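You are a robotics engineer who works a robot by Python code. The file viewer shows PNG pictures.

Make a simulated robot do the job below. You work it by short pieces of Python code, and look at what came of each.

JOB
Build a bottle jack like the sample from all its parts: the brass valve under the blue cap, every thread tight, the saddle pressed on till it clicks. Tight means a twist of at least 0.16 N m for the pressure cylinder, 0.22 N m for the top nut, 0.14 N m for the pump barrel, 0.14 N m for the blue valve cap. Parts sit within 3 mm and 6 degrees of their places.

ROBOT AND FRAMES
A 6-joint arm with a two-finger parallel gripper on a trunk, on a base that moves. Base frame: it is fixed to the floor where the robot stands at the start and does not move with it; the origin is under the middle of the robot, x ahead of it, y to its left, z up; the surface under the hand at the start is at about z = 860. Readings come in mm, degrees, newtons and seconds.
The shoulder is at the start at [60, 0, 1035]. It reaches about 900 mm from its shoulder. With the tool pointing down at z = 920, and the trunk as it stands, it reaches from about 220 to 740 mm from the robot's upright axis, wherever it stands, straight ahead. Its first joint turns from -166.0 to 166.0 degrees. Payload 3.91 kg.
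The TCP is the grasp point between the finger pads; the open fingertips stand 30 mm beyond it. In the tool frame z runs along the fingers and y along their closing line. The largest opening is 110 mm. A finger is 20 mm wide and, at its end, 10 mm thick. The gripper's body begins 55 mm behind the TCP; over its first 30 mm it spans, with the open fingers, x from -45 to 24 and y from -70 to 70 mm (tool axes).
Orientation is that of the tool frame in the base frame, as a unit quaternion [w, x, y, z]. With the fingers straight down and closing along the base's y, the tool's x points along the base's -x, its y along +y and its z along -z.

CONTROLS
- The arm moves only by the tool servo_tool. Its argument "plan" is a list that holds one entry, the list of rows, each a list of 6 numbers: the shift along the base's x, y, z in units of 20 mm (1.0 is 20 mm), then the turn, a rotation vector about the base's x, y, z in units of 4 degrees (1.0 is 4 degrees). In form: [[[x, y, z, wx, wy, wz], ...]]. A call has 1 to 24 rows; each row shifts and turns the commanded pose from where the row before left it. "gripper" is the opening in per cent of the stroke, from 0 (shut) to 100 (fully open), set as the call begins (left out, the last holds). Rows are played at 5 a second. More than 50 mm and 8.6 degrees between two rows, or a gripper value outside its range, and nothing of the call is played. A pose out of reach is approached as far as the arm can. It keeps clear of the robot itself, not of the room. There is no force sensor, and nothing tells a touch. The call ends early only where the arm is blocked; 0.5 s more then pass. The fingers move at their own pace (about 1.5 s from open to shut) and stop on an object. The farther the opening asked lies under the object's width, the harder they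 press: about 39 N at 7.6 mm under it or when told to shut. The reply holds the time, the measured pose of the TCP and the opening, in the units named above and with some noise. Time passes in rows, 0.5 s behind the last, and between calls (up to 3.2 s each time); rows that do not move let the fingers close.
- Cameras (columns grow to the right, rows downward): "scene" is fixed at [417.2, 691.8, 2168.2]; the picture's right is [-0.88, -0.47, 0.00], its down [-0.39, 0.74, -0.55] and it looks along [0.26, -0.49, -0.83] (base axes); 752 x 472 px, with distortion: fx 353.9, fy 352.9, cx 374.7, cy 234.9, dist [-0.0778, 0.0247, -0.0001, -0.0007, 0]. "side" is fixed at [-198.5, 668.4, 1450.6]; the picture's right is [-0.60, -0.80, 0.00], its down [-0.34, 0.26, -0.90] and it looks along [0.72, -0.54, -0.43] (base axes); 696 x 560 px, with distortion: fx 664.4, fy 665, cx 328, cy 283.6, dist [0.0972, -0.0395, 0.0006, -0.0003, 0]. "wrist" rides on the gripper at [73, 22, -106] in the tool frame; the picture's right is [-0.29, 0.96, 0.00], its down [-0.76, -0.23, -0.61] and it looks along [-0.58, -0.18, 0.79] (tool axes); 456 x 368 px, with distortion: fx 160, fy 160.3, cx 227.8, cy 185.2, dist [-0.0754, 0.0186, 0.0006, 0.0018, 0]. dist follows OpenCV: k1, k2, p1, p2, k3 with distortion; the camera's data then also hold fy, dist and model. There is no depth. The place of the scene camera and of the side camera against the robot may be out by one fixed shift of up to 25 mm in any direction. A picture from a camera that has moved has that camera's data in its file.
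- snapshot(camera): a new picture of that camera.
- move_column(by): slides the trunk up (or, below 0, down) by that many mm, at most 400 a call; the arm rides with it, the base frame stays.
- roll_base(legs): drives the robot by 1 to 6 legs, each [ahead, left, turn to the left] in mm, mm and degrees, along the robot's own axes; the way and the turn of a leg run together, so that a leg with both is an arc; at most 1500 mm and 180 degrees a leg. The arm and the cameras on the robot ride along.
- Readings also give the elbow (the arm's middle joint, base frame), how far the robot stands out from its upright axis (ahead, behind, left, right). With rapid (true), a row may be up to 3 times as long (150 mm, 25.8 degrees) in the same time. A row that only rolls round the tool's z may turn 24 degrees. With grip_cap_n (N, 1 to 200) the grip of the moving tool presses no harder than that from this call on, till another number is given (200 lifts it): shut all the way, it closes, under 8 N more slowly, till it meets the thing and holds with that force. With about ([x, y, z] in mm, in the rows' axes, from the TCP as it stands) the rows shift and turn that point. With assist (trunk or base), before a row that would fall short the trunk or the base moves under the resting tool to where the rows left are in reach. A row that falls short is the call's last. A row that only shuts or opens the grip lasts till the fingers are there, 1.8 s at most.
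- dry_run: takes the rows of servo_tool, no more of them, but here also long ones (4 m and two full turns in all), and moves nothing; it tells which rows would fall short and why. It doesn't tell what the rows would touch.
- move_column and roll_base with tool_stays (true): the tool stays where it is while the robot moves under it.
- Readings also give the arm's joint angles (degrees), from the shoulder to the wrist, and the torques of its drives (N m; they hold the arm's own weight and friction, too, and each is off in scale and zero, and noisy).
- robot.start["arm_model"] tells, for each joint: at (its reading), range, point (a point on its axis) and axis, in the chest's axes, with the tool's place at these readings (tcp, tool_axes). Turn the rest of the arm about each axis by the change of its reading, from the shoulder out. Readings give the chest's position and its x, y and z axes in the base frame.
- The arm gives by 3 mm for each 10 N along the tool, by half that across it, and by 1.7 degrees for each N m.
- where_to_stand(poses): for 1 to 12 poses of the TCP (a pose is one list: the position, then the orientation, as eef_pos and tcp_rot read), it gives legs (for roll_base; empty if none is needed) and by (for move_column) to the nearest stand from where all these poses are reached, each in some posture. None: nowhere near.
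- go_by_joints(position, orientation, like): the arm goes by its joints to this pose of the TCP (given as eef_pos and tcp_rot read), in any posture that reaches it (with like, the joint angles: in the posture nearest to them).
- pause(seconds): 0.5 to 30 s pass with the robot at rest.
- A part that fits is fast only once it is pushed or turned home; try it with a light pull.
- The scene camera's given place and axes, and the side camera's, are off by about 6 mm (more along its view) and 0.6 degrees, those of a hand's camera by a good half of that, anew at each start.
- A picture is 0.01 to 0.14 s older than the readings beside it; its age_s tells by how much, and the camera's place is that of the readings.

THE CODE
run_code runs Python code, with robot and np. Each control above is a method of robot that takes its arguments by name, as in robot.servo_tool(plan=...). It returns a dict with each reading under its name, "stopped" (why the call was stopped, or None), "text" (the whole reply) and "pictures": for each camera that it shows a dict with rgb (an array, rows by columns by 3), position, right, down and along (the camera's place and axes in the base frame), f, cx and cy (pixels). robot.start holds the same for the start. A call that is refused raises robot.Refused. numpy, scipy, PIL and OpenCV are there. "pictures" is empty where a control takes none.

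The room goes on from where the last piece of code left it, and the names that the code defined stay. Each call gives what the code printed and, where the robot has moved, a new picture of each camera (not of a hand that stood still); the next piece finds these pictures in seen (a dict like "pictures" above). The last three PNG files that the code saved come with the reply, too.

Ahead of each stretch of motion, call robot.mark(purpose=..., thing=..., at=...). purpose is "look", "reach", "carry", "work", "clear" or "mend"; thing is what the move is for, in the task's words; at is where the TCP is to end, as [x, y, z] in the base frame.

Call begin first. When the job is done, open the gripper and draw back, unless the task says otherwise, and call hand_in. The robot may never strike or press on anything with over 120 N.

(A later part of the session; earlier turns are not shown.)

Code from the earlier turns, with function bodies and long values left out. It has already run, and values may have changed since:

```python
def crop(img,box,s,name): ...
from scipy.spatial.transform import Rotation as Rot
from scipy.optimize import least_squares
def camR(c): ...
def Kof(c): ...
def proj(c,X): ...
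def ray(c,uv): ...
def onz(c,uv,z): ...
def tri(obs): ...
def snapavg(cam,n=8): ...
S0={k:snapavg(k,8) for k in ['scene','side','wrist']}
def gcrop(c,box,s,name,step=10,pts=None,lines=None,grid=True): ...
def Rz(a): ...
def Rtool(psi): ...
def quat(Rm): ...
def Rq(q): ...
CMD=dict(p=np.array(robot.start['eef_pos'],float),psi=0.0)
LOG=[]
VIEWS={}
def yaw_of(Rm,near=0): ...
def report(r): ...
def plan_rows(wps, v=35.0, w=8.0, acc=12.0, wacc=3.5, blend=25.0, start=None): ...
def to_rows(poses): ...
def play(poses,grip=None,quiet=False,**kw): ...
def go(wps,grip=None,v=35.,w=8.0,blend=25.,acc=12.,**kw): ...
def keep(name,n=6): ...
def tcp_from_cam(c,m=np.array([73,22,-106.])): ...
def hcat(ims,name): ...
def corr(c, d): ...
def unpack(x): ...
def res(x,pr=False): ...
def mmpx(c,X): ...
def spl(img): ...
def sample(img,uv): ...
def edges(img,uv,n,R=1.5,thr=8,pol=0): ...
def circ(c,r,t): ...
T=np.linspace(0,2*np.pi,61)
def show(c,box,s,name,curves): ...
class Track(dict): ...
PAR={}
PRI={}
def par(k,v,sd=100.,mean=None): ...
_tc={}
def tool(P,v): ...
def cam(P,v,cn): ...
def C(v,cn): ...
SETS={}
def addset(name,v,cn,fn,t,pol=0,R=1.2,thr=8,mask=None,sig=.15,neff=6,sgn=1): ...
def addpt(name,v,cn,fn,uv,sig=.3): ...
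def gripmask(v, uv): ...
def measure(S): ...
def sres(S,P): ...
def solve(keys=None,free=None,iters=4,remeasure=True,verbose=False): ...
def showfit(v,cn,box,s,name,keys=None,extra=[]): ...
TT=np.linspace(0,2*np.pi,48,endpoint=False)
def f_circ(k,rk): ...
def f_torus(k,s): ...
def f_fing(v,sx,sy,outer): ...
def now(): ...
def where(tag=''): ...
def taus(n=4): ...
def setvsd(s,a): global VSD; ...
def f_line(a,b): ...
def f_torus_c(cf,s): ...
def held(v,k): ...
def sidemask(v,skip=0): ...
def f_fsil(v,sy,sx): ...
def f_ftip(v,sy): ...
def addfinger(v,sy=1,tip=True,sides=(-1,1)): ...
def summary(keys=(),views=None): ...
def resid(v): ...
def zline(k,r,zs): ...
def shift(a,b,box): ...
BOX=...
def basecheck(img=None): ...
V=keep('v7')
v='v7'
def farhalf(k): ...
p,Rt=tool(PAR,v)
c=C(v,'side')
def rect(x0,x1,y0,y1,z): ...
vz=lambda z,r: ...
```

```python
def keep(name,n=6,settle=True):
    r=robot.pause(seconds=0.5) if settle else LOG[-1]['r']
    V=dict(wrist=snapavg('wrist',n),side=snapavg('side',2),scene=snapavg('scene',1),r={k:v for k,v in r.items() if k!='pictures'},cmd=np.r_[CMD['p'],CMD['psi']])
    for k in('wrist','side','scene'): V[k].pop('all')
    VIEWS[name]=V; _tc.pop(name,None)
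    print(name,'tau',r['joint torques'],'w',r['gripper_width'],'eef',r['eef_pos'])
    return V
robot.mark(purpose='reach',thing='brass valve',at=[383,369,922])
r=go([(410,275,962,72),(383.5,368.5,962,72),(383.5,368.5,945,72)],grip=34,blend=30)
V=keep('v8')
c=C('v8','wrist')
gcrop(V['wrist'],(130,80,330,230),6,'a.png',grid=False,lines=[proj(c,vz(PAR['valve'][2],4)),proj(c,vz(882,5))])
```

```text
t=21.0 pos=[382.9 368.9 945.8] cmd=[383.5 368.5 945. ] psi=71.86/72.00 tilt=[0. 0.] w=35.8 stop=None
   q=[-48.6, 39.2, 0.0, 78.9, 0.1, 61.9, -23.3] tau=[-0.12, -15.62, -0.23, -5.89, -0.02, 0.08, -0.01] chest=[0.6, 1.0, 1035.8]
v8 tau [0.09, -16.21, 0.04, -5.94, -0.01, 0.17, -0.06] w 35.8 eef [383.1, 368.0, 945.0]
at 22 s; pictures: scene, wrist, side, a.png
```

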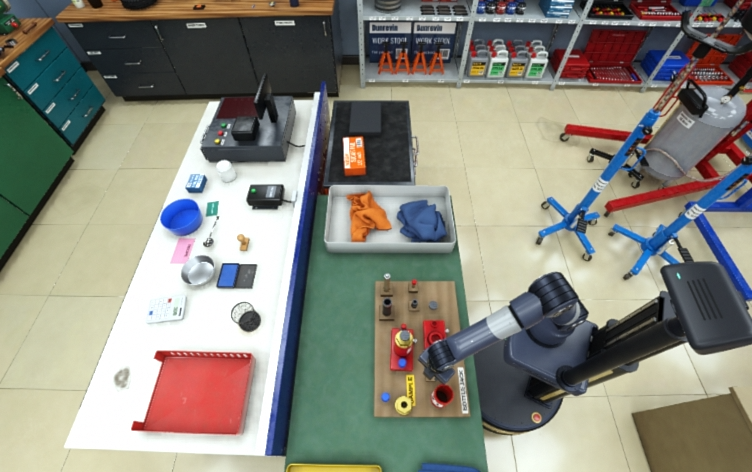

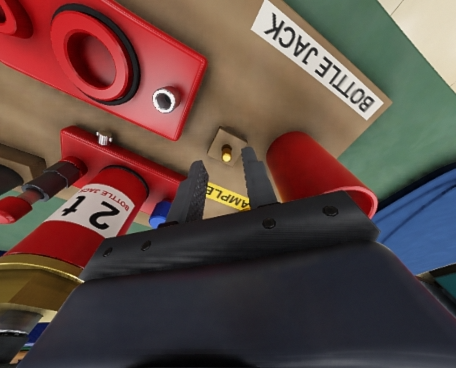

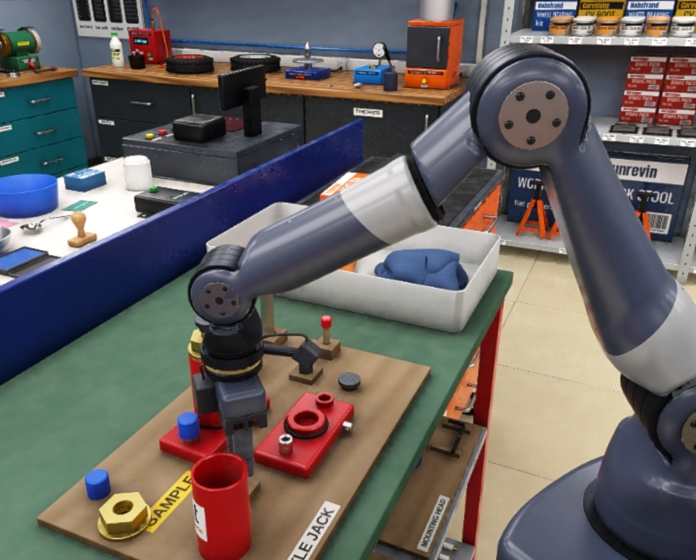

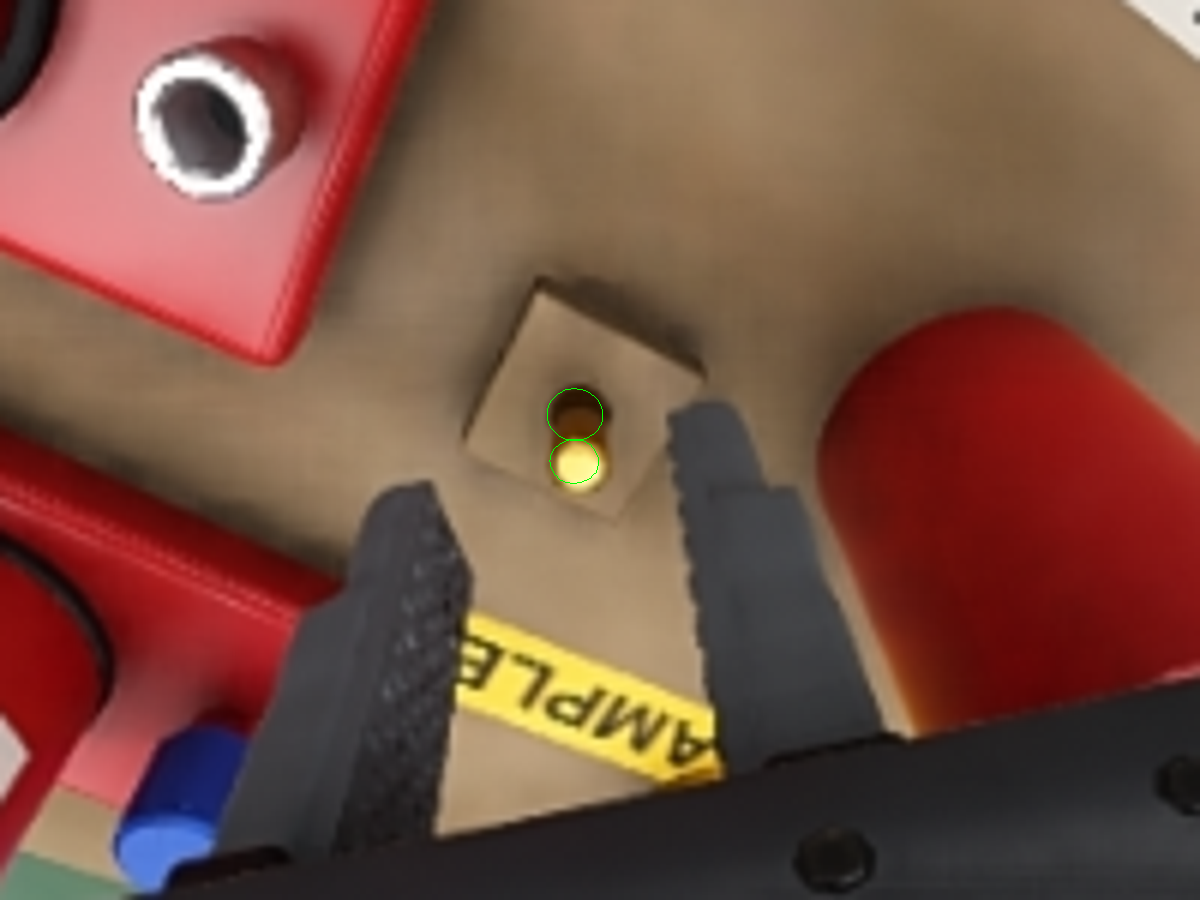

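```python
Lc=onz(C('v2','wrist'),[(400,193),(388.75,200.75),(429,226),(440,219.25)],PAR['zb'][0])
for i in range(4): par(f'L{i}',Lc[i],5)
print(Lc)
def inview(Q,uv,c,t):
    Xc=(Q-c['position'])@camR(c).T; return (Xc[:,2]>10)&(np.hypot(Xc[:,0],Xc[:,1])/Xc[:,2]<2.2)
def addlabel(v,cn='wrist',sides=range(4)):
    for i in sides: addset(f'lab{i}',v,cn,f_line(f'L{i}',f'L{(i+1)%4}'),np.linspace(.12,.88,12) if i%2==0 else np.linspace(.03,.97,30),thr=30,neff=2 if i%2==0 else 3,mask=inview,R=1.5)
for v in('v1','v2','v5','v6','v7','v8'): addlabel(v)
addlabel('v0','side'); addlabel('v0','scene')
v='v8'
addset('port_i',v,'wrist',f_circ('port','port_ri'),TT,pol=1,R=2); addset('port_o',v,'wrist',f_circ('port','port_ro'),TT,pol=-1,R=2)
addset('edge14',v,'wrist',f_line('c1','c4'),np.linspace(.75,.98,30),R=2); addset('edge34',v,'wrist',f_line('c4','c3'),np.linspace(.02,.2,15),R=2)
par('valve_r',4,1)
addset('valve_t',v,'wrist',f_circ('valve','valve_r'),TT,pol=-1,R=2)
addfinger(v,tip=False,sides=(1,))
SD=solve(iters=6)
summary(['oring2','wrist','side','zb','boss','pboss','port','port_ri','port_ro','valve','valve_r','res','cap']); resid(v); resid('v7')
showfit('v8','wrist',(120,0,420,190),5,'a.png')
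```

```text
[[291.7  289.23 870.14]
 [308.77 298.53 870.14]
 [239.64 432.38 870.14]
 [224.22 417.58 870.14]]
oring2 [418.65 247.49 893.19] [0.47 0.48 0.55]
wrist [ 3.11 -2.04  7.66  0.04 -0.41  0.19] [0.37 0.37 0.39 0.07 0.08 0.08]
side [-2.7  -1.52 18.19 -0.18  0.02 -0.4 ] [1.49 1.03 1.72 0.05 0.09 0.07]
zb [870.09] [0.55]
boss [417.62 247.32 902.03] [0.46 0.48 0.53]
pboss [444.56 197.15 900.3 ] [0.45 0.45 0.53]
port [391.57 297.3  909.87] [0.49 0.52 0.53]
port_ri [5.02] [0.05]
port_ro [8.89] [0.05]
valve [383.   369.63 899.26] [0.6  0.69 0.89]
valve_r [4.01] [0.08]
res [326.09 421.91 969.87] [1.01 0.78 0.92]
cap [488.38 502.92 895.63] [1.16 0.86 0.95]
v0 fit [ 391.62  -68.79 1196.3 ] fit-cmd [-0.48  1.71 -2.  ] dpsi 0.14 tilt [0.18 0.09] cam-cmd [-1.   0.8 -2. ] eef-cmd [0. 0. 0.]
v1 fit [ 453.91   32.5  1065.37] fit-cmd [-1.09  2.5   0.37] dpsi 0.08 tilt [ 0.07 -0.14] cam-cmd [-0.45  1.93  0.8 ] eef-cmd [-0.8  2.1  2. ]
v2 fit [480.46  52.38 960.36] fit-cmd [-0.54  0.38  0.36] dpsi 0.12 tilt [ 0.05 -0.03] cam-cmd [-0.26  0.66 -0.8 ] eef-cmd [-1.4 -0.8  0.3]
v3 fit [487.44  57.34 901.02] fit-cmd [0.24 1.24 0.32] dpsi 0.02 tilt [ 0.01 -0.11] cam-cmd [0.36 0.8  1.26] eef-cmd [-0.3  0.2  1.3]
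v4 fit [486.77  56.24 901.22] fit-cmd [-0.13  0.84 -0.18] dpsi 0.03 tilt [0.08 0.02] cam-cmd [-0.32  0.87  0.44] eef-cmd [-0.8  0.9  0.4]
v5 fit [417.25 247.08 944.16] fit-cmd [-1.05  0.08 -0.84] dpsi 0.03 tilt [-0.03 -0.17] cam-cmd [-0.99 -0.19 -0.67] eef-cmd [-1.6  1.  -0.4]
v6 fit [418.78 247.33 923.22] fit-cmd [-0.42  0.33  1.62] dpsi -0.01 tilt [-0.1  -0.03] cam-cmd [-0.35  0.68  0.88] eef-cmd [-0.1  0.1  2.5]
v7 fit [419.01 247.17 945.35] fit-cmd [ 0.01 -0.13 -0.65] dpsi -0.01 tilt [-0.07 -0.08] cam-cmd [ 0.42  0.89 -0.89] eef-cmd [-0.9  0.1  0.7]
v8 fit [383.96 367.17 944.25] fit-cmd [ 0.46 -1.33 -0.75] dpsi 0.02 tilt [ 0.   -0.17] cam-cmd [ 0.55 -0.78 -1.08] eef-cmd [-0.4 -0.5  0. ]
('lab0', 'v8', 'wrist') 11 0.04 0.08 | ('lab1', 'v8', 'wrist') 30 0.15 0.04 | ('lab2', 'v8', 'wrist') 12 0.10 0.06 | ('lab3', 'v8', 'wrist') 29 -0.00 0.06 | ('port_i', 'v8', 'wrist') 44 -0.44 0.71 | ('port_o', 'v8', 'wrist') 44 0.27 0.71 | ('edge14', 'v8', 'wrist') 30 -0.06 0.10 | ('edge34', 'v8', 'wrist') 15 0.04 0.04 | ('valve_t', 'v8', 'wrist') 48 -0.02 0.25 | ('fsil11', 'v8', 'side') 8 0.20 0.12 | 
('fsil1-1', 'v7', 'side') 8 -0.22 0.02 | ('fsil11', 'v7', 'side') 6 -0.37 0.03 | ('ftip1', 'v7', 'side') 8 0.01 0.10 | ('saddle', 'v7', 'wrist') 48 -0.02 0.33 | ('boss_i', 'v7', 'wrist') 29 -0.17 0.40 | ('pboss_i', 'v7', 'wrist') 29 -0.04 0.14 | ('barrel_i', 'v7', 'wrist') 46 -0.07 0.34 | ('edge14', 'v7', 'wrist') 38 0.00 0.07 | ('edge34', 'v7', 'wrist') 14 -0.02 0.03 | ('oring_o', 'v7', 'wrist') 32 0.15 0.22 | ('oring_o', 'v7', 'side') 22 0.07 0.23 | ('lab0', 'v7', 'wrist') 12 0.05 0.05 | ('lab1', 'v7', 'wrist') 30 -0.03 0.06 | ('lab2', 'v7', 'wrist') 12 -0.03 0.04 | ('lab3', 'v7', 'wrist') 30 0.02 0.04 |
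at 22 s; pictures: a.png
```

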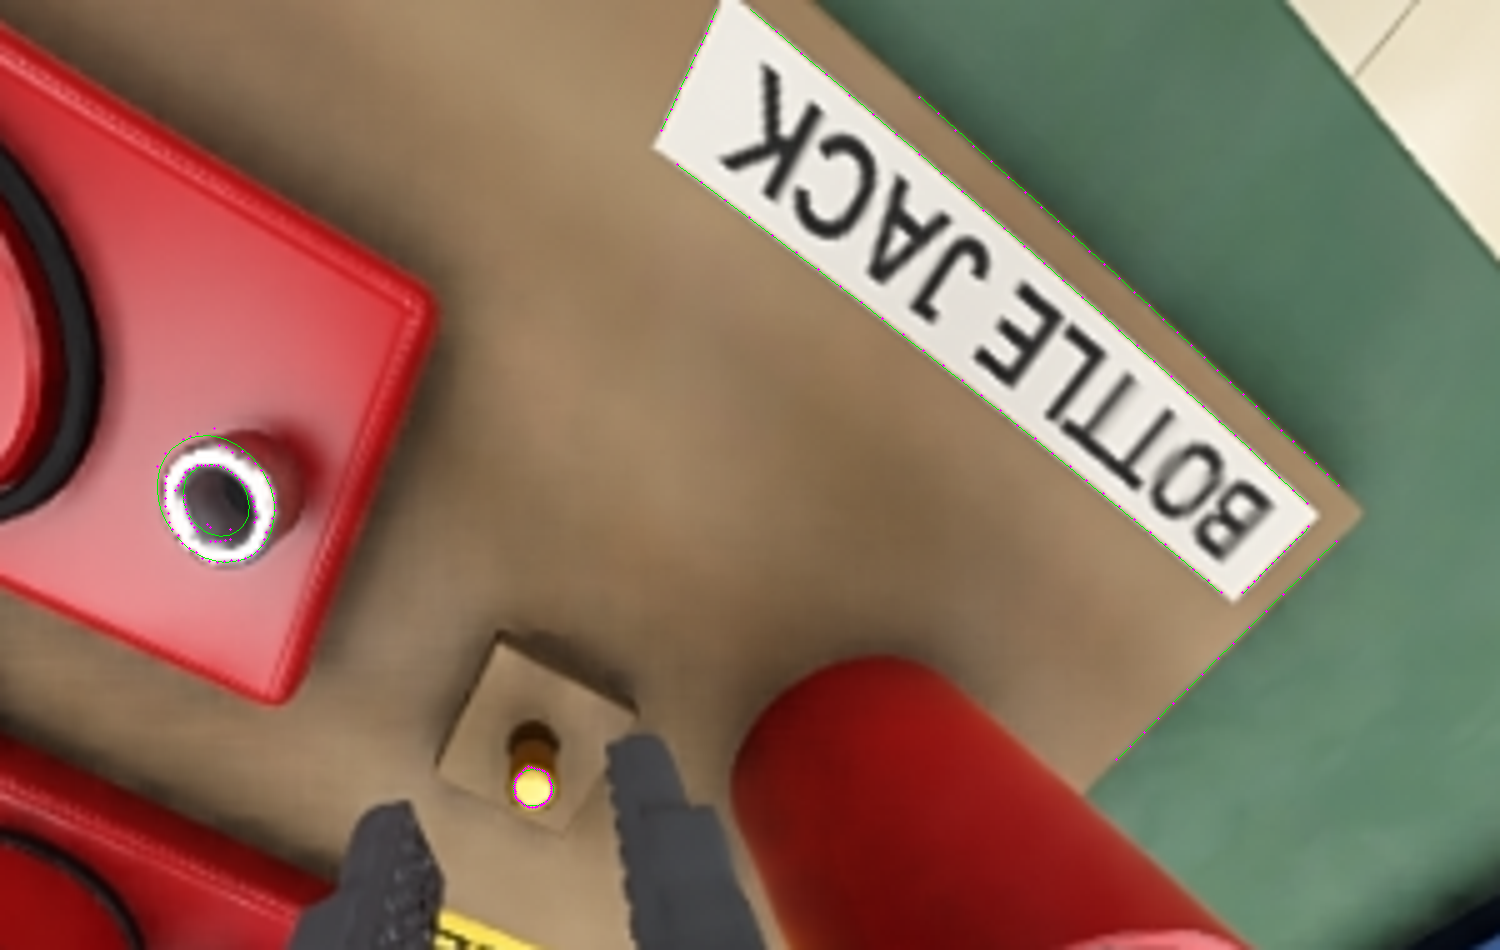

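```python
AM=robot.start['arm_model']
def fk(r,jac=False):
    q=np.array(r['joint angles'])-np.array(AM['at']); Rm=np.eye(3); t=np.zeros(3); ax=[];pt=[]
    for i in range(7):
        a=np.array(AM['axis'][i]); p=np.array(AM['point'][i])
        ax.append(Rm@a); pt.append(Rm@p+t)
        if np.linalg.norm(a)<.5: continue
        Ri=Rot.from_rotvec(a/np.linalg.norm(a)*np.radians(q[i])).as_matrix()
        t=t+Rm@(p-Ri@p); Rm=Rm@Ri
    Cx=np.array(r['chest axes']).T; tcp=Rm@np.array(AM['tcp'])+t
    if jac: return np.array([np.r_[np.cross(a,tcp-p)/1000,a] for a,p in zip(ax,pt)])
    return np.array(r['chest position'])+Cx@tcp, Cx@Rm@np.array(AM['tool_axes']).T
def ownr(name,v,cn,k,r0,sd=.6,**kw):
    rk=f'r_{name}_{v}_{cn}'; par(rk,r0,sd); return addset(name,v,cn,f_circ(k,rk),TT,**kw)
ownr('port_i','v8','wrist','port',5.8,pol=1,R=1.2,thr=60); ownr('port_o','v8','wrist','port',8.3,pol=-1,R=1.2,thr=40)
for v,cn in(('v0','side'),('v0','wrist'),('v1','wrist')):
    ownr('port_i',v,cn,'port',5,pol=1,thr=30); ownr('port_o',v,cn,'port',9,pol=-1,thr=30)
SD=solve(iters=5)
summary(['port','valve','r_port_i_v8_wrist','r_port_o_v8_wrist'],['v8']); resid('v8')
for v in VIEWS:
    p,Rt=tool(PAR,v); f,Rf=fk(VIEWS[v]['r'])
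    print(v,'fit-cmd',p-VIEWS[v]['cmd'][:3],'fk-fit',f-p,'cam-fit',_tc[v][0]-p,'eef-fit',VIEWS[v]['r']['eef_pos']-p,np.degrees(Rf[:2,2]))
p,Rt=tool(PAR,'v8'); print('valve in tool',Rt.T@(PAR['valve']-p),PAR['valve']-p)
showfit('v8','wrist',(140,75,260,180),9,'a.png')
```

```text
port [391.6  297.6  909.78] [0.49 0.53 0.53]
valve [382.85 369.09 899.43] [0.6  0.69 0.89]
r_port_i_v8_wrist [5.64] [0.07]
r_port_o_v8_wrist [8.19] [0.07]
v8 fit [384.   366.76 943.96] fit-cmd [ 0.5  -1.74 -1.04] dpsi -0.03 tilt [-0.02 -0.1 ] cam-cmd [ 0.55 -0.78 -1.08] eef-cmd [-0.4 -0.5  0. ]
('lab0', 'v8', 'wrist') 11 0.06 0.08 | ('lab1', 'v8', 'wrist') 30 0.18 0.05 | ('lab2', 'v8', 'wrist') 12 0.11 0.06 | ('lab3', 'v8', 'wrist') 29 -0.00 0.05 | ('port_i', 'v8', 'wrist') 47 -0.12 0.52 | ('port_o', 'v8', 'wrist') 48 -0.08 0.47 | ('edge14', 'v8', 'wrist') 30 -0.06 0.08 | ('edge34', 'v8', 'wrist') 15 0.04 0.06 | ('valve_t', 'v8', 'wrist') 48 -0.02 0.26 | ('fsil11', 'v8', 'side') 8 -0.04 0.11 | 
v0 fit-cmd [-0.57  1.72 -2.  ] fk-fit [-1.48 -2.25  2.47] cam-fit [-0.43 -0.92  0.  ] eef-fit [ 0.57 -1.72  2.  ] [-0.   -0.01]
v1 fit-cmd [-1.15  2.55  0.37] fk-fit [-0.69 -1.88  1.16] cam-fit [ 0.7  -0.61  0.44] eef-fit [ 0.35 -0.45  1.63] [-0.01 -0.11]
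v2 fit-cmd [-0.57  0.44  0.48] fk-fit [-0.86 -0.67  1.8 ] cam-fit [ 0.31  0.22 -1.28] eef-fit [-0.83 -1.24 -0.18] [-0.12 -0.11]
v3 fit-cmd [0.28 1.3  0.46] fk-fit [-1.24 -1.07  1.49] cam-fit [ 0.08 -0.5   0.8 ] eef-fit [-0.58 -1.1   0.84] [-0.11 -0.1 ]
v4 fit-cmd [-0.09  0.91  0.  ] fk-fit [-0.29 -1.11  2.07] cam-fit [-0.23 -0.04  0.44] eef-fit [-0.71 -0.01  0.4 ] [ 0.07 -0.  ]
v5 fit-cmd [-1.02  0.13 -0.89] fk-fit [-0.4  -0.32  1.97] cam-fit [ 0.03 -0.32  0.21] eef-fit [-0.58  0.87  0.49] [-0.05 -0.16]
v6 fit-cmd [-0.39  0.37  1.59] fk-fit [-0.54 -0.19  2.05] cam-fit [ 0.04  0.31 -0.72] eef-fit [ 0.29 -0.27  0.91] [-0.04  0.02]
v7 fit-cmd [ 0.03 -0.07 -0.69] fk-fit [-0.26 -0.6   2.21] cam-fit [ 0.39  0.96 -0.2 ] eef-fit [-0.93  0.17  1.39] [-0.01 -0.04]
v8 fit-cmd [ 0.5  -1.74 -1.04] fk-fit [-0.43  0.51  2.45] cam-fit [ 0.05  0.96 -0.04] eef-fit [-0.9   1.24  1.04] [-0.01 -0.05]
valve in tool [-1.94  1.83 44.53] [ -1.15   2.33 -44.53]
at 22 s; pictures: a.png
```

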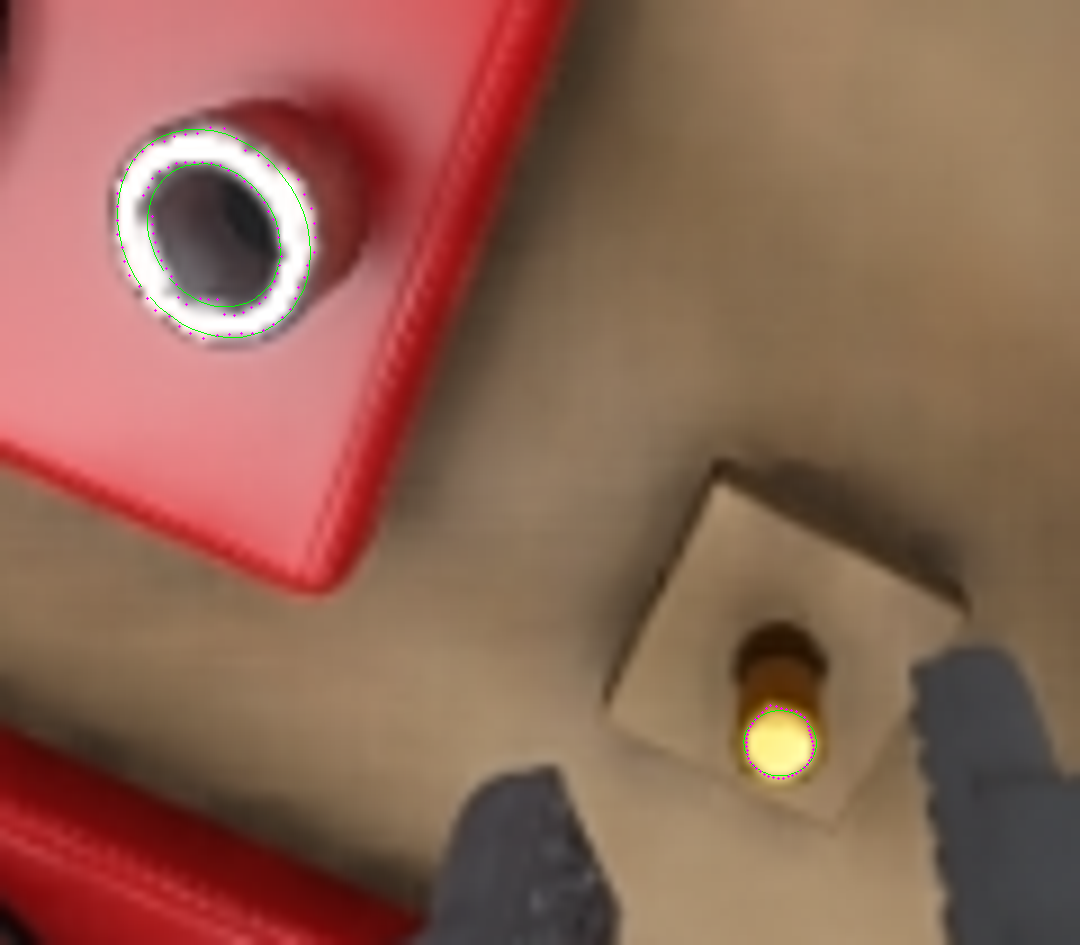

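```python
CONTACT={'v3','v6','v0'}
def setpri():
    vs=[v for v in VIEWS if 'pose_'+v in PAR]
    de=np.mean([VIEWS[v]['r']['eef_pos']-_tc[v][0] for v in vs],0); dc=np.mean([VIEWS[v]['cmd'][:3]-_tc[v][0] for v in vs if v not in CONTACT],0)
    for v in vs:
        e=VIEWS[v]['r']['eef_pos']-_tc[v][0]-de; c=VIEWS[v]['cmd'][:3]-_tc[v][0]-dc
        w=np.array([1/.7**2,1/.8**2,0 if v in CONTACT else 1/.8**2]); m=(w[1]*e+w[2]*c)/w.sum(); s=1.15/np.sqrt(w.sum())
        PRI['pose_'+v]=(np.r_[m,0,0,0],np.r_[s,s,s,.1,.1,.08])
setpri(); SD=solve(iters=3); summary(['port','valve','wrist','boss','zb'],['v4','v5','v7','v8'])
p,Rt=tool(PAR,'v8'); dv=PAR['valve']-p; print(dv)
tgt=CMD['p']+np.r_[dv[:2]*.9,dv[2]+30-8]
r=go([(*tgt[:2],935,72),(*tgt,72)],v=12,acc=5,blend=4,grip=22)
V=keep('v9')
gcrop(V['wrist'],(140,75,290,210),8,'a.png',grid=False)
```

```text
port [391.52 298.06 909.59] [0.37 0.39 0.44]
valve [382.68 369.79 899.25] [0.47 0.55 0.84]
wrist [ 3.07 -2.14  6.91  0.06 -0.41  0.17] [0.33 0.36 0.37 0.07 0.06 0.06]
boss [417.51 247.6  901.98] [0.35 0.36 0.44]
zb [870.21] [0.44]
v4 fit [486.93  55.98 901.21] fit-cmd [ 0.03  0.58 -0.19] dpsi 0.04 tilt [0.07 0.01] cam-cmd [-0.32  0.87  0.44] eef-cmd [-0.8  0.9  0.4]
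v5 fit [417.23 247.38 944.05] fit-cmd [-1.07  0.38 -0.95] dpsi 0.05 tilt [-0.04 -0.2 ] cam-cmd [-0.99 -0.19 -0.67] eef-cmd [-1.6  1.  -0.4]
v7 fit [418.95 247.46 945.26] fit-cmd [-0.05  0.16 -0.74] dpsi 0.00 tilt [-0.05 -0.09] cam-cmd [ 0.42  0.89 -0.89] eef-cmd [-0.9  0.1  0.7]
v8 fit [383.79 367.39 943.99] fit-cmd [ 0.29 -1.11 -1.01] dpsi -0.03 tilt [ 0.01 -0.08] cam-cmd [ 0.55 -0.78 -1.08] eef-cmd [-0.4 -0.5  0. ]
[ -1.11   2.4  -44.74]
t=22.8 pos=[381.7 370.2 921.7] cmd=[382.5  370.66 922.26] psi=71.86/72.00 tilt=[-0.28 -0.2 ] w=23.7 stop=None
   q=[-49.0, 41.5, 0.0, 79.8, -0.1, 59.0, -22.9] tau=[0.26, -16.25, -0.14, -5.42, -0.03, -0.01, -0.07] chest=[0.6, 1.1, 1035.8]
v9 tau [-0.14, -15.89, 0.03, -6.05, 0.08, 0.13, -0.05] w 23.7 eef [381.4, 369.8, 922.0]
at 23 s; pictures: scene, wrist, side, a.png
```

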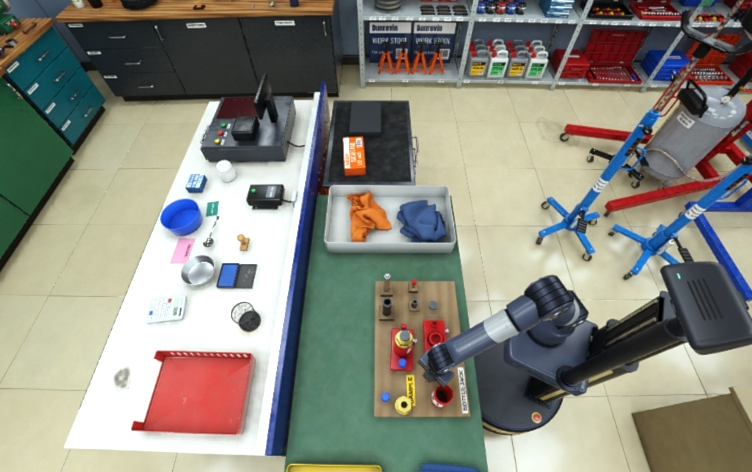

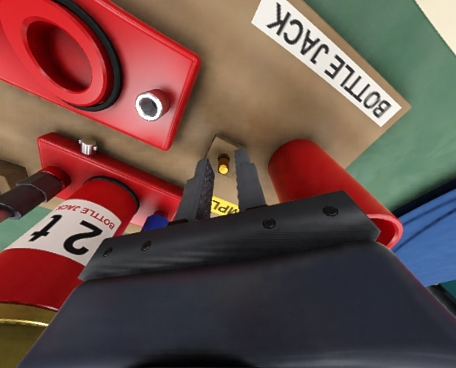

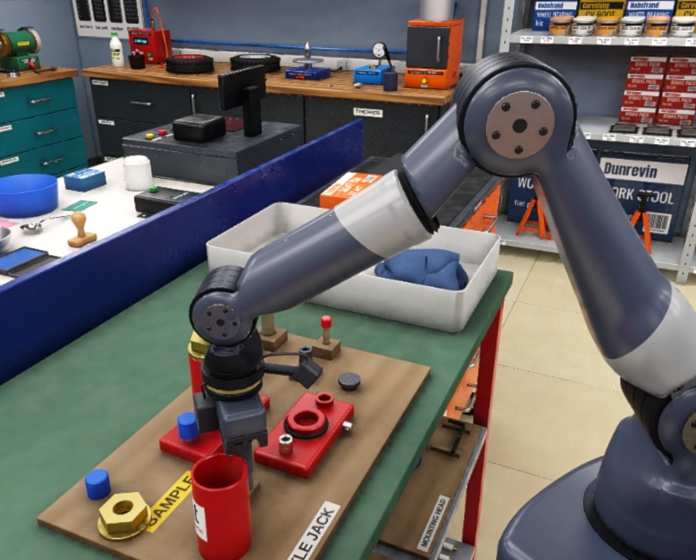

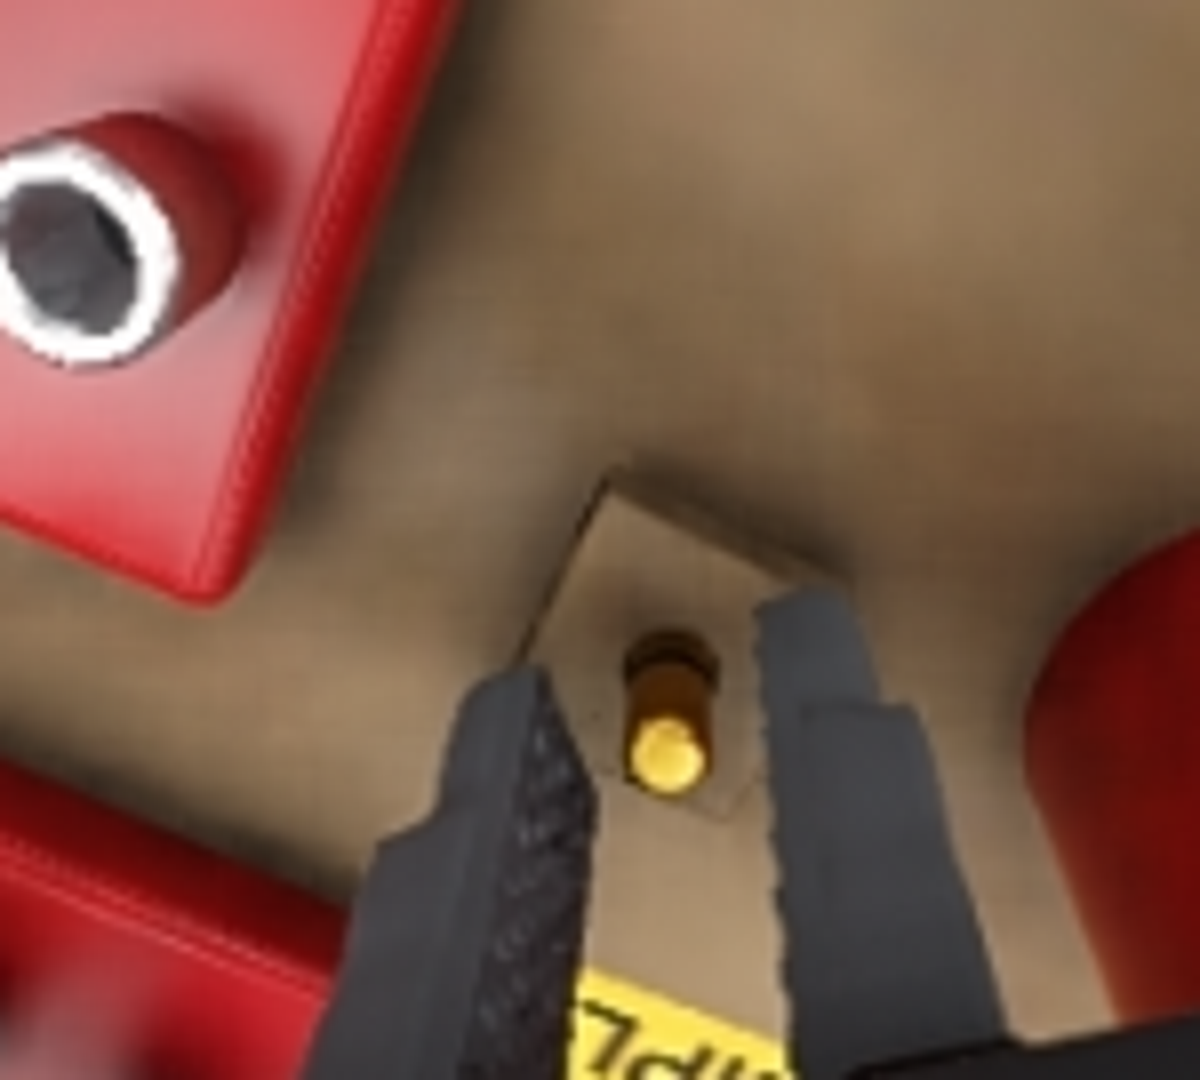

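```python
v='v9'; addlabel(v)
ownr('port_i',v,'wrist','port',5.7,pol=1,R=1.5,thr=60); ownr('port_o',v,'wrist','port',8.3,pol=-1,R=1.5,thr=40)
addset('edge14',v,'wrist',f_line('c1','c4'),np.linspace(.8,.98,30),R=2); addset('edge34',v,'wrist',f_line('c4','c3'),np.linspace(.02,.15,15),R=2)
addset('valve_t',v,'wrist',f_circ('valve','valve_r'),TT,pol=-1,R=2)
tool(PAR,v); setpri(); SD=solve(iters=5)
summary(['port','valve','wrist'],['v8','v9']); resid(v)
p,Rt=tool(PAR,v); print('valve in tool',Rt.T@(PAR['valve']-p),PAR['valve']-p)
c=C(v,'wrist'); w=VIEWS[v]['r']['gripper_width']
pad=lambda s,w:np.array([[9.5,s*w/2,0],[9.5,s*w/2,30],[-9.5,s*w/2,30],[-9.5,s*w/2,0]])
showfit(v,'wrist',(130,80,260,200),9,'a.png',extra=[p+pad(s,w)@Rt.T for s in(-1,1)])
```

```text
port [391.63 298.51 909.56] [0.35 0.36 0.43]
valve [382.84 370.29 899.57] [0.44 0.51 0.79]
wrist [ 3.02 -2.07  6.85  0.04 -0.42  0.14] [0.33 0.36 0.36 0.06 0.06 0.06]
v8 fit [383.92 367.87 944.12] fit-cmd [ 0.42 -0.63 -0.88] dpsi -0.08 tilt [ 0.03 -0.  ] cam-cmd [ 0.55 -0.78 -1.08] eef-cmd [-0.4 -0.5  0. ]
v9 fit [381.96 369.84 921.42] fit-cmd [-0.54 -0.82 -0.84] dpsi -0.01 tilt [ 0.03 -0.38] cam-cmd [-0.23  0.87 -0.7 ] eef-cmd [-1.1  -0.86 -0.26]
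('lab0', 'v9', 'wrist') 7 0.02 0.09 | ('lab1', 'v9', 'wrist') 30 0.11 0.05 | ('lab2', 'v9', 'wrist') 12 0.05 0.04 | ('lab3', 'v9', 'wrist') 27 0.02 0.06 | ('port_i', 'v9', 'wrist') 45 -0.19 0.54 | ('port_o', 'v9', 'wrist') 44 0.02 0.54 | ('edge14', 'v9', 'wrist') 30 -0.04 0.06 | ('edge34', 'v9', 'wrist') 15 0.03 0.06 | ('valve_t', 'v9', 'wrist') 48 -0.04 0.42 | 
valve in tool [-0.83 -0.64 21.85] [  0.87   0.45 -21.85]
at 23 s; pictures: a.png
```

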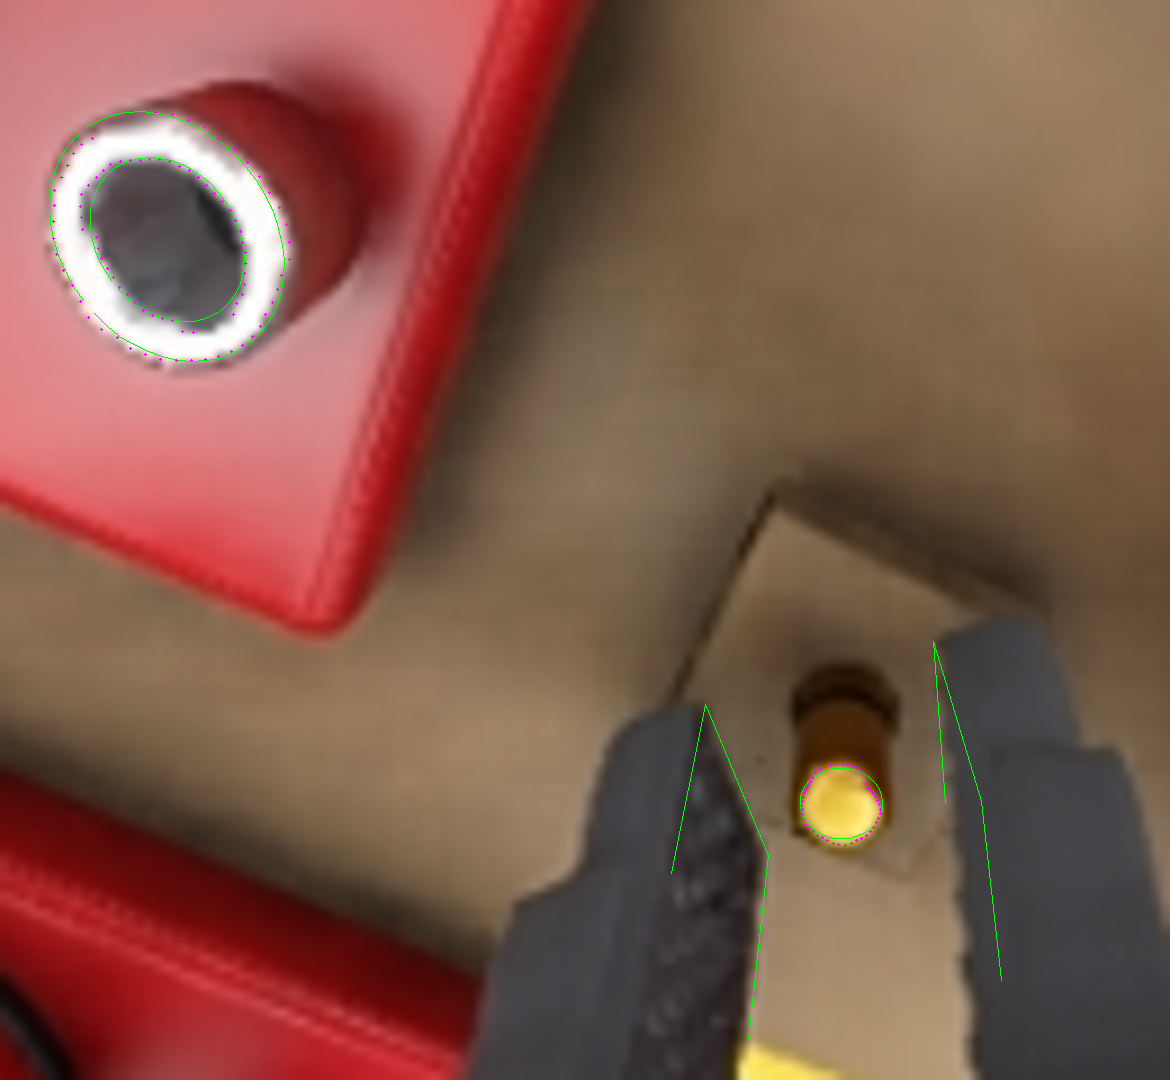

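```python
p0=CMD['p']+[.5,.3,0]
r=play([(*p0,72)]*4,grip=0,grip_cap_n=14)
V=keep('v10',settle=False)
assert 6<r['gripper_width']<11
robot.mark(purpose='carry',thing='brass valve',at=[392,298.5,942])
r=go([(p0[0],p0[1],975,72),(392,298.5,975,72),(392,298.5,969,72)],v=22,acc=8,blend=14)
V=keep('v11')
hcat([gcrop(VIEWS[v]['wrist'],(180,110,270,210),8,None,grid=False) for v in('v10','v11')],'a.png')
gcrop(V['side'],(255,385,315,465),14,'b.png',grid=False)
```

```text
t=25.4 pos=[381.9 370.7 922.2] cmd=[383.   370.96 922.26] psi=71.86/72.00 tilt=[0.25 0.04] w=8.6 stop=None
   q=[-49.0, 41.3, 0.0, 80.0, -0.1, 58.5, -22.8] tau=[-0.23, -15.98, -0.05, -5.85, -0.03, 0.11, -0.01] chest=[0.6, 1.1, 1035.8]
v10 tau [-0.23, -15.98, -0.05, -5.85, -0.03, 0.11, -0.01] w 8.6 eef [381.9, 370.7, 922.2]
t=27.4 pos=[391.1 299.2 970. ] cmd=[392.  298.5 969. ] psi=71.86/72.00 tilt=[0.25 0.04] w=8.6 stop=None
   q=[-42.0, 31.2, 0.0, 87.3, -0.1, 61.3, -29.8] tau=[-0.26, -13.45, 0.11, -6.51, -0.1, 0.12, 0.04] chest=[0.6, 0.9, 1035.8]
v11 tau [-0.01, -13.94, 0.14, -6.31, 0.0, 0.09, -0.06] w 8.6 eef [391.1, 298.9, 970.2]
at 28 s; pictures: scene, wrist, side, a.png, b.png
```

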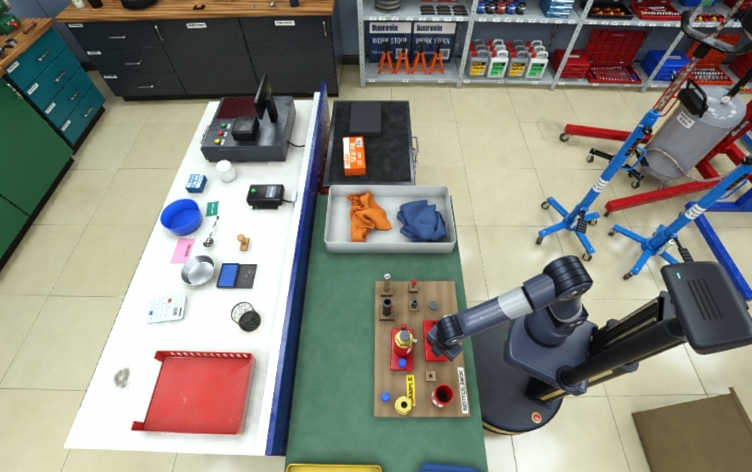

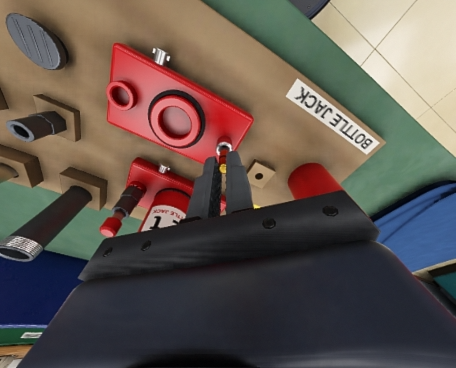

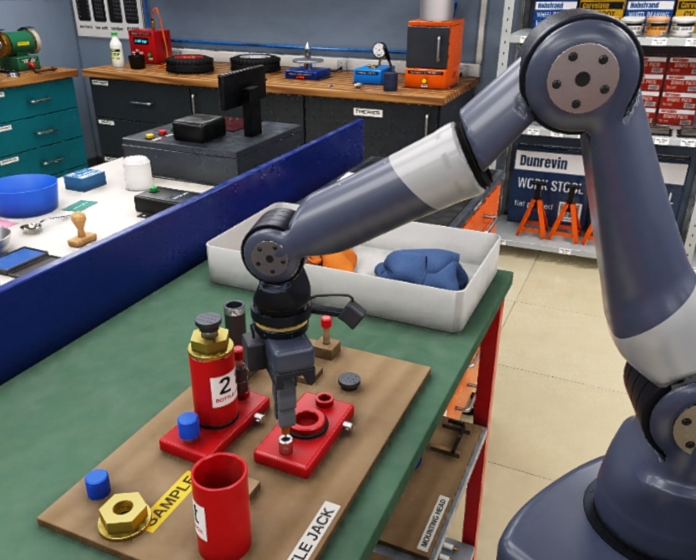

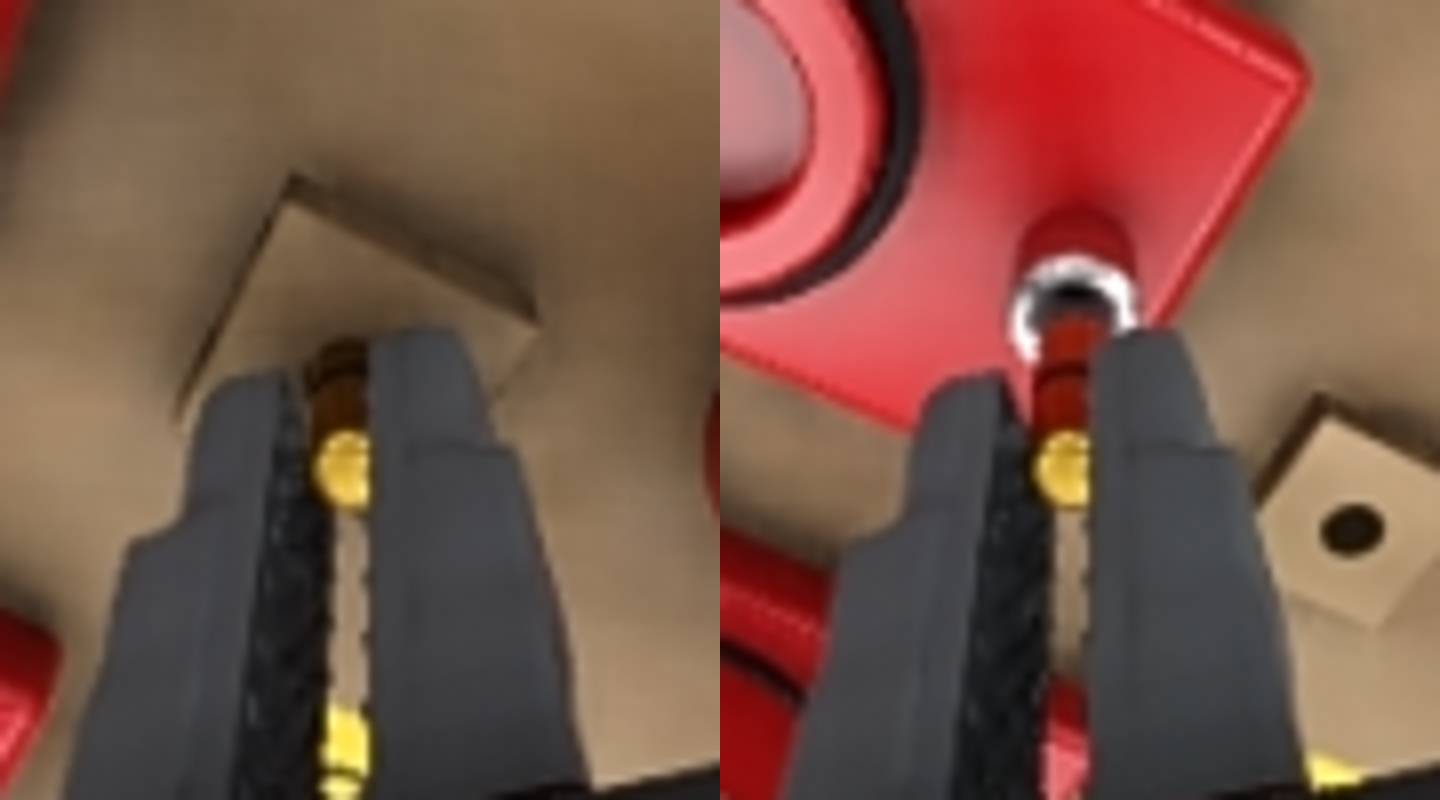

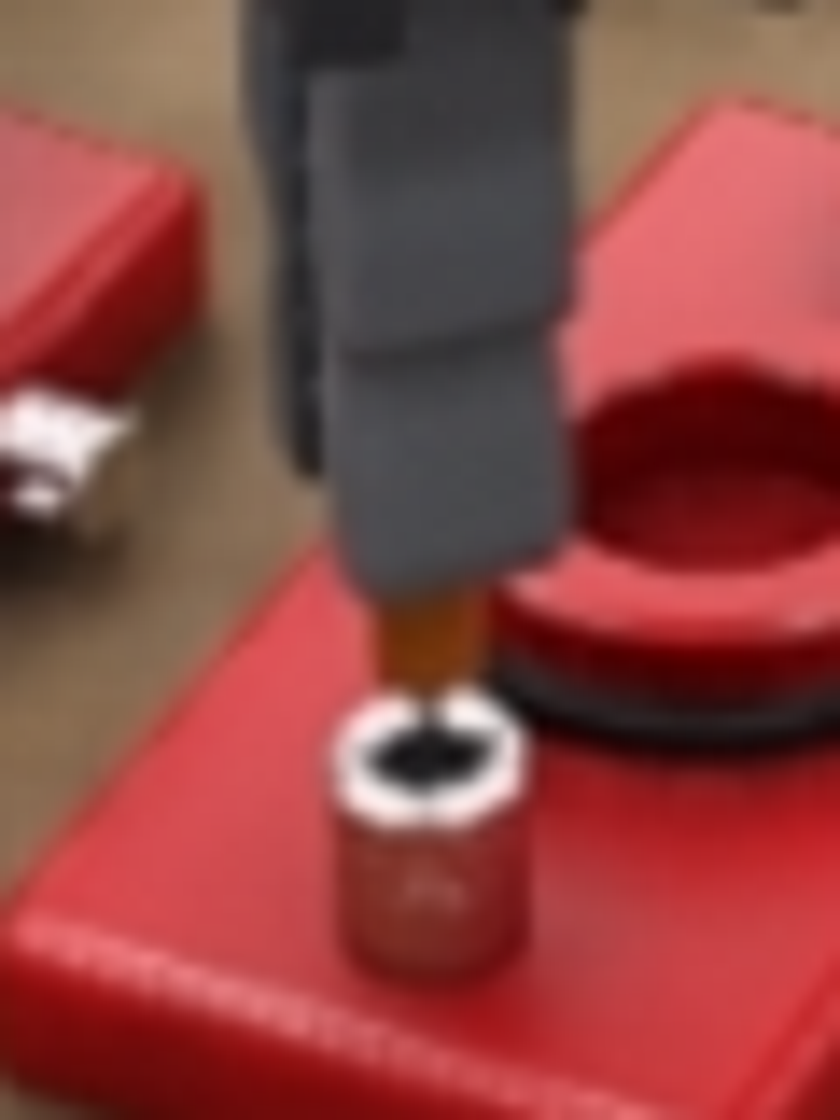

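```python
def f_sil(af,rk,s):
    # af(P) -> (point, unit axis); t = distance along the axis
    def f(P,c,t):
        a,u=af(P); q=a+t[:,None]*u; d=c['position']-q; d=d-(d@u)[:,None]*u; L=np.linalg.norm(d,axis=1,keepdims=True); d/=L
        r=P[rk][0]; n=np.cross(u,d); return q+r*(s*n*np.sqrt(1-(r/L)**2)+d*r/L)
    return f
def heldax(v,k,tk=None):
    def f(P):
        p,Rt=tool(P,v); u=np.array([0,0,1.]) if tk is None else np.array([np.radians(P[tk][0]),np.radians(P[tk][1]),1.])
        return p+Rt@P[k],Rt@u/np.linalg.norm(u)
    return f
def f_acirc(af,rk,h=0.):
    def f(P,c,t):
        a,u=af(P); hh=P[h][0] if isinstance(h,str) else h; a=a+hh*u
        n=u*np.sign(u[2]); e1=np.cross([0,1,0],n); e1/=np.linalg.norm(e1); e2=np.cross(n,e1); r=P[rk][0]
        return a+r*(np.cos(t)[:,None]*e1+np.sin(t)[:,None]*e2)
    return f
def stdfeat(v,feats=('lab','e14','e34','pboss','boss','barrel','saddle','oring2'),e14=(.35,.97)):
    tool(PAR,v)
    if 'lab' in feats: addlabel(v)
    if 'e14' in feats: addset('edge14',v,'wrist',f_line('c1','c4'),np.linspace(*e14,40),R=1.5,mask=inview)
    if 'e34' in feats: addset('edge34',v,'wrist',f_line('c4','c3'),np.linspace(.02,.18,15),R=1.5,mask=inview)
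    for k in('pboss','boss'):
        if k in feats: addset(k+'_i',v,'wrist',f_circ(k,k+'_ri'),TT,pol=1,mask=farhalf(k),R=1.5,sig=.25)
    if 'barrel' in feats: ownr('barrel_i',v,'wrist','barrel',5.9,.3,pol=1,R=1.5,sig=.25)
    if 'saddle' in feats: ownr('saddle',v,'wrist','saddle',16.3,.3,R=1.5,sig=.3)
    if 'oring2' in feats:
        addset('oring_o',v,'wrist',f_torus('oring2',1),TT,pol=1,R=1.5,sig=.25,mask=lambda Q,uv,c,t:~farhalf('oring2')(Q,uv,c,t))
v='v11'; stdfeat(v); addfinger(v,sides=(1,))
S=ownr('port_o',v,'wrist','port',8.3,pol=-1,R=1.5,thr=40,mask=lambda Q,uv,c,t:uv[:,1]<150); S['nogrip']=True
par('h_valve',[-.3,0,22],[2,.3,2]); par('t_valve',[0,0],[1.5,.3]); par('valve_R',4.5,.3)
ax=heldax(v,'h_valve','t_valve')
S=addset('hv_top',v,'wrist',f_acirc(ax,'valve_r'),TT,pol=-1,mask=lambda Q,uv,c,t:uv[:,0]<224.5); S['nogrip']=True
for s in(-1,1): addset(f'hv_sil{s}',v,'side',f_sil(ax,'valve_R',s),np.linspace(19,25,8),neff=2,thr=5)
setpri(); SD=solve(iters=5)
summary(['port','h_valve','t_valve','valve_R','wrist'],['v9','v11']); resid(v)
a,u=ax(PAR); print('tip-port',a+30*u-PAR['port'])
hcat([showfit(v,'wrist',(200,125,250,185),14,None,extra=[f_acirc(ax,'valve_R',30)(PAR,None,T)]),showfit(v,'side',(265,400,305,460),14,None,extra=[f_acirc(ax,'valve_R',30)(PAR,None,T),circ(PAR['port'],9,T)])],'a.png')
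```

```text
port [391.62 298.47 909.39] [0.34 0.35 0.42]
h_valve [-0.07  0.15 21.4 ] [0.39 0.19 0.68]
t_valve [-1.69 -0.03] [1.  0.3]
valve_R [4.06] [0.1]
wrist [ 2.93 -2.14  6.82  0.06 -0.42  0.13] [0.32 0.35 0.36 0.06 0.05 0.06]
v9 fit [381.88 369.79 921.35] fit-cmd [-0.62 -0.86 -0.92] dpsi -0.03 tilt [ 0.03 -0.34] cam-cmd [-0.23  0.87 -0.7 ] eef-cmd [-1.1  -0.86 -0.26]
v11 fit [391.23 298.53 968.95] fit-cmd [-0.77  0.03 -0.05] dpsi -0.08 tilt [0.27 0.01] cam-cmd [-1.03  0.49 -0.52] eef-cmd [-0.9  0.4  1.2]
('lab0', 'v11', 'wrist') 12 0.03 0.07 | ('lab1', 'v11', 'wrist') 30 -0.06 0.06 | ('lab2', 'v11', 'wrist') 12 -0.02 0.05 | ('lab3', 'v11', 'wrist') 30 0.07 0.05 | ('edge14', 'v11', 'wrist') 33 0.07 0.06 | ('edge34', 'v11', 'wrist') 15 -0.01 0.04 | ('pboss_i', 'v11', 'wrist') 29 -0.04 0.22 | ('boss_i', 'v11', 'wrist') 29 -0.55 0.41 | ('barrel_i', 'v11', 'wrist') 48 0.01 0.25 | ('saddle', 'v11', 'wrist') 48 -0.11 0.27 | ('oring_o', 'v11', 'wrist') 19 0.11 0.22 | ('fsil11', 'v11', 'side') 8 0.29 0.31 | ('ftip1', 'v11', 'side') 8 -0.04 0.30 | ('port_o', 'v11', 'wrist') 25 0.17 0.51 | ('hv_top', 'v11', 'wrist') 27 -0.15 0.26 | ('hv_sil-1', 'v11', 'side') 8 -0.06 0.13 | ('hv_sil1', 'v11', 'side') 7 -0.07 0.36 | 
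tip-port [0.01 1.01 8.19]
at 28 s; pictures: a.png
```

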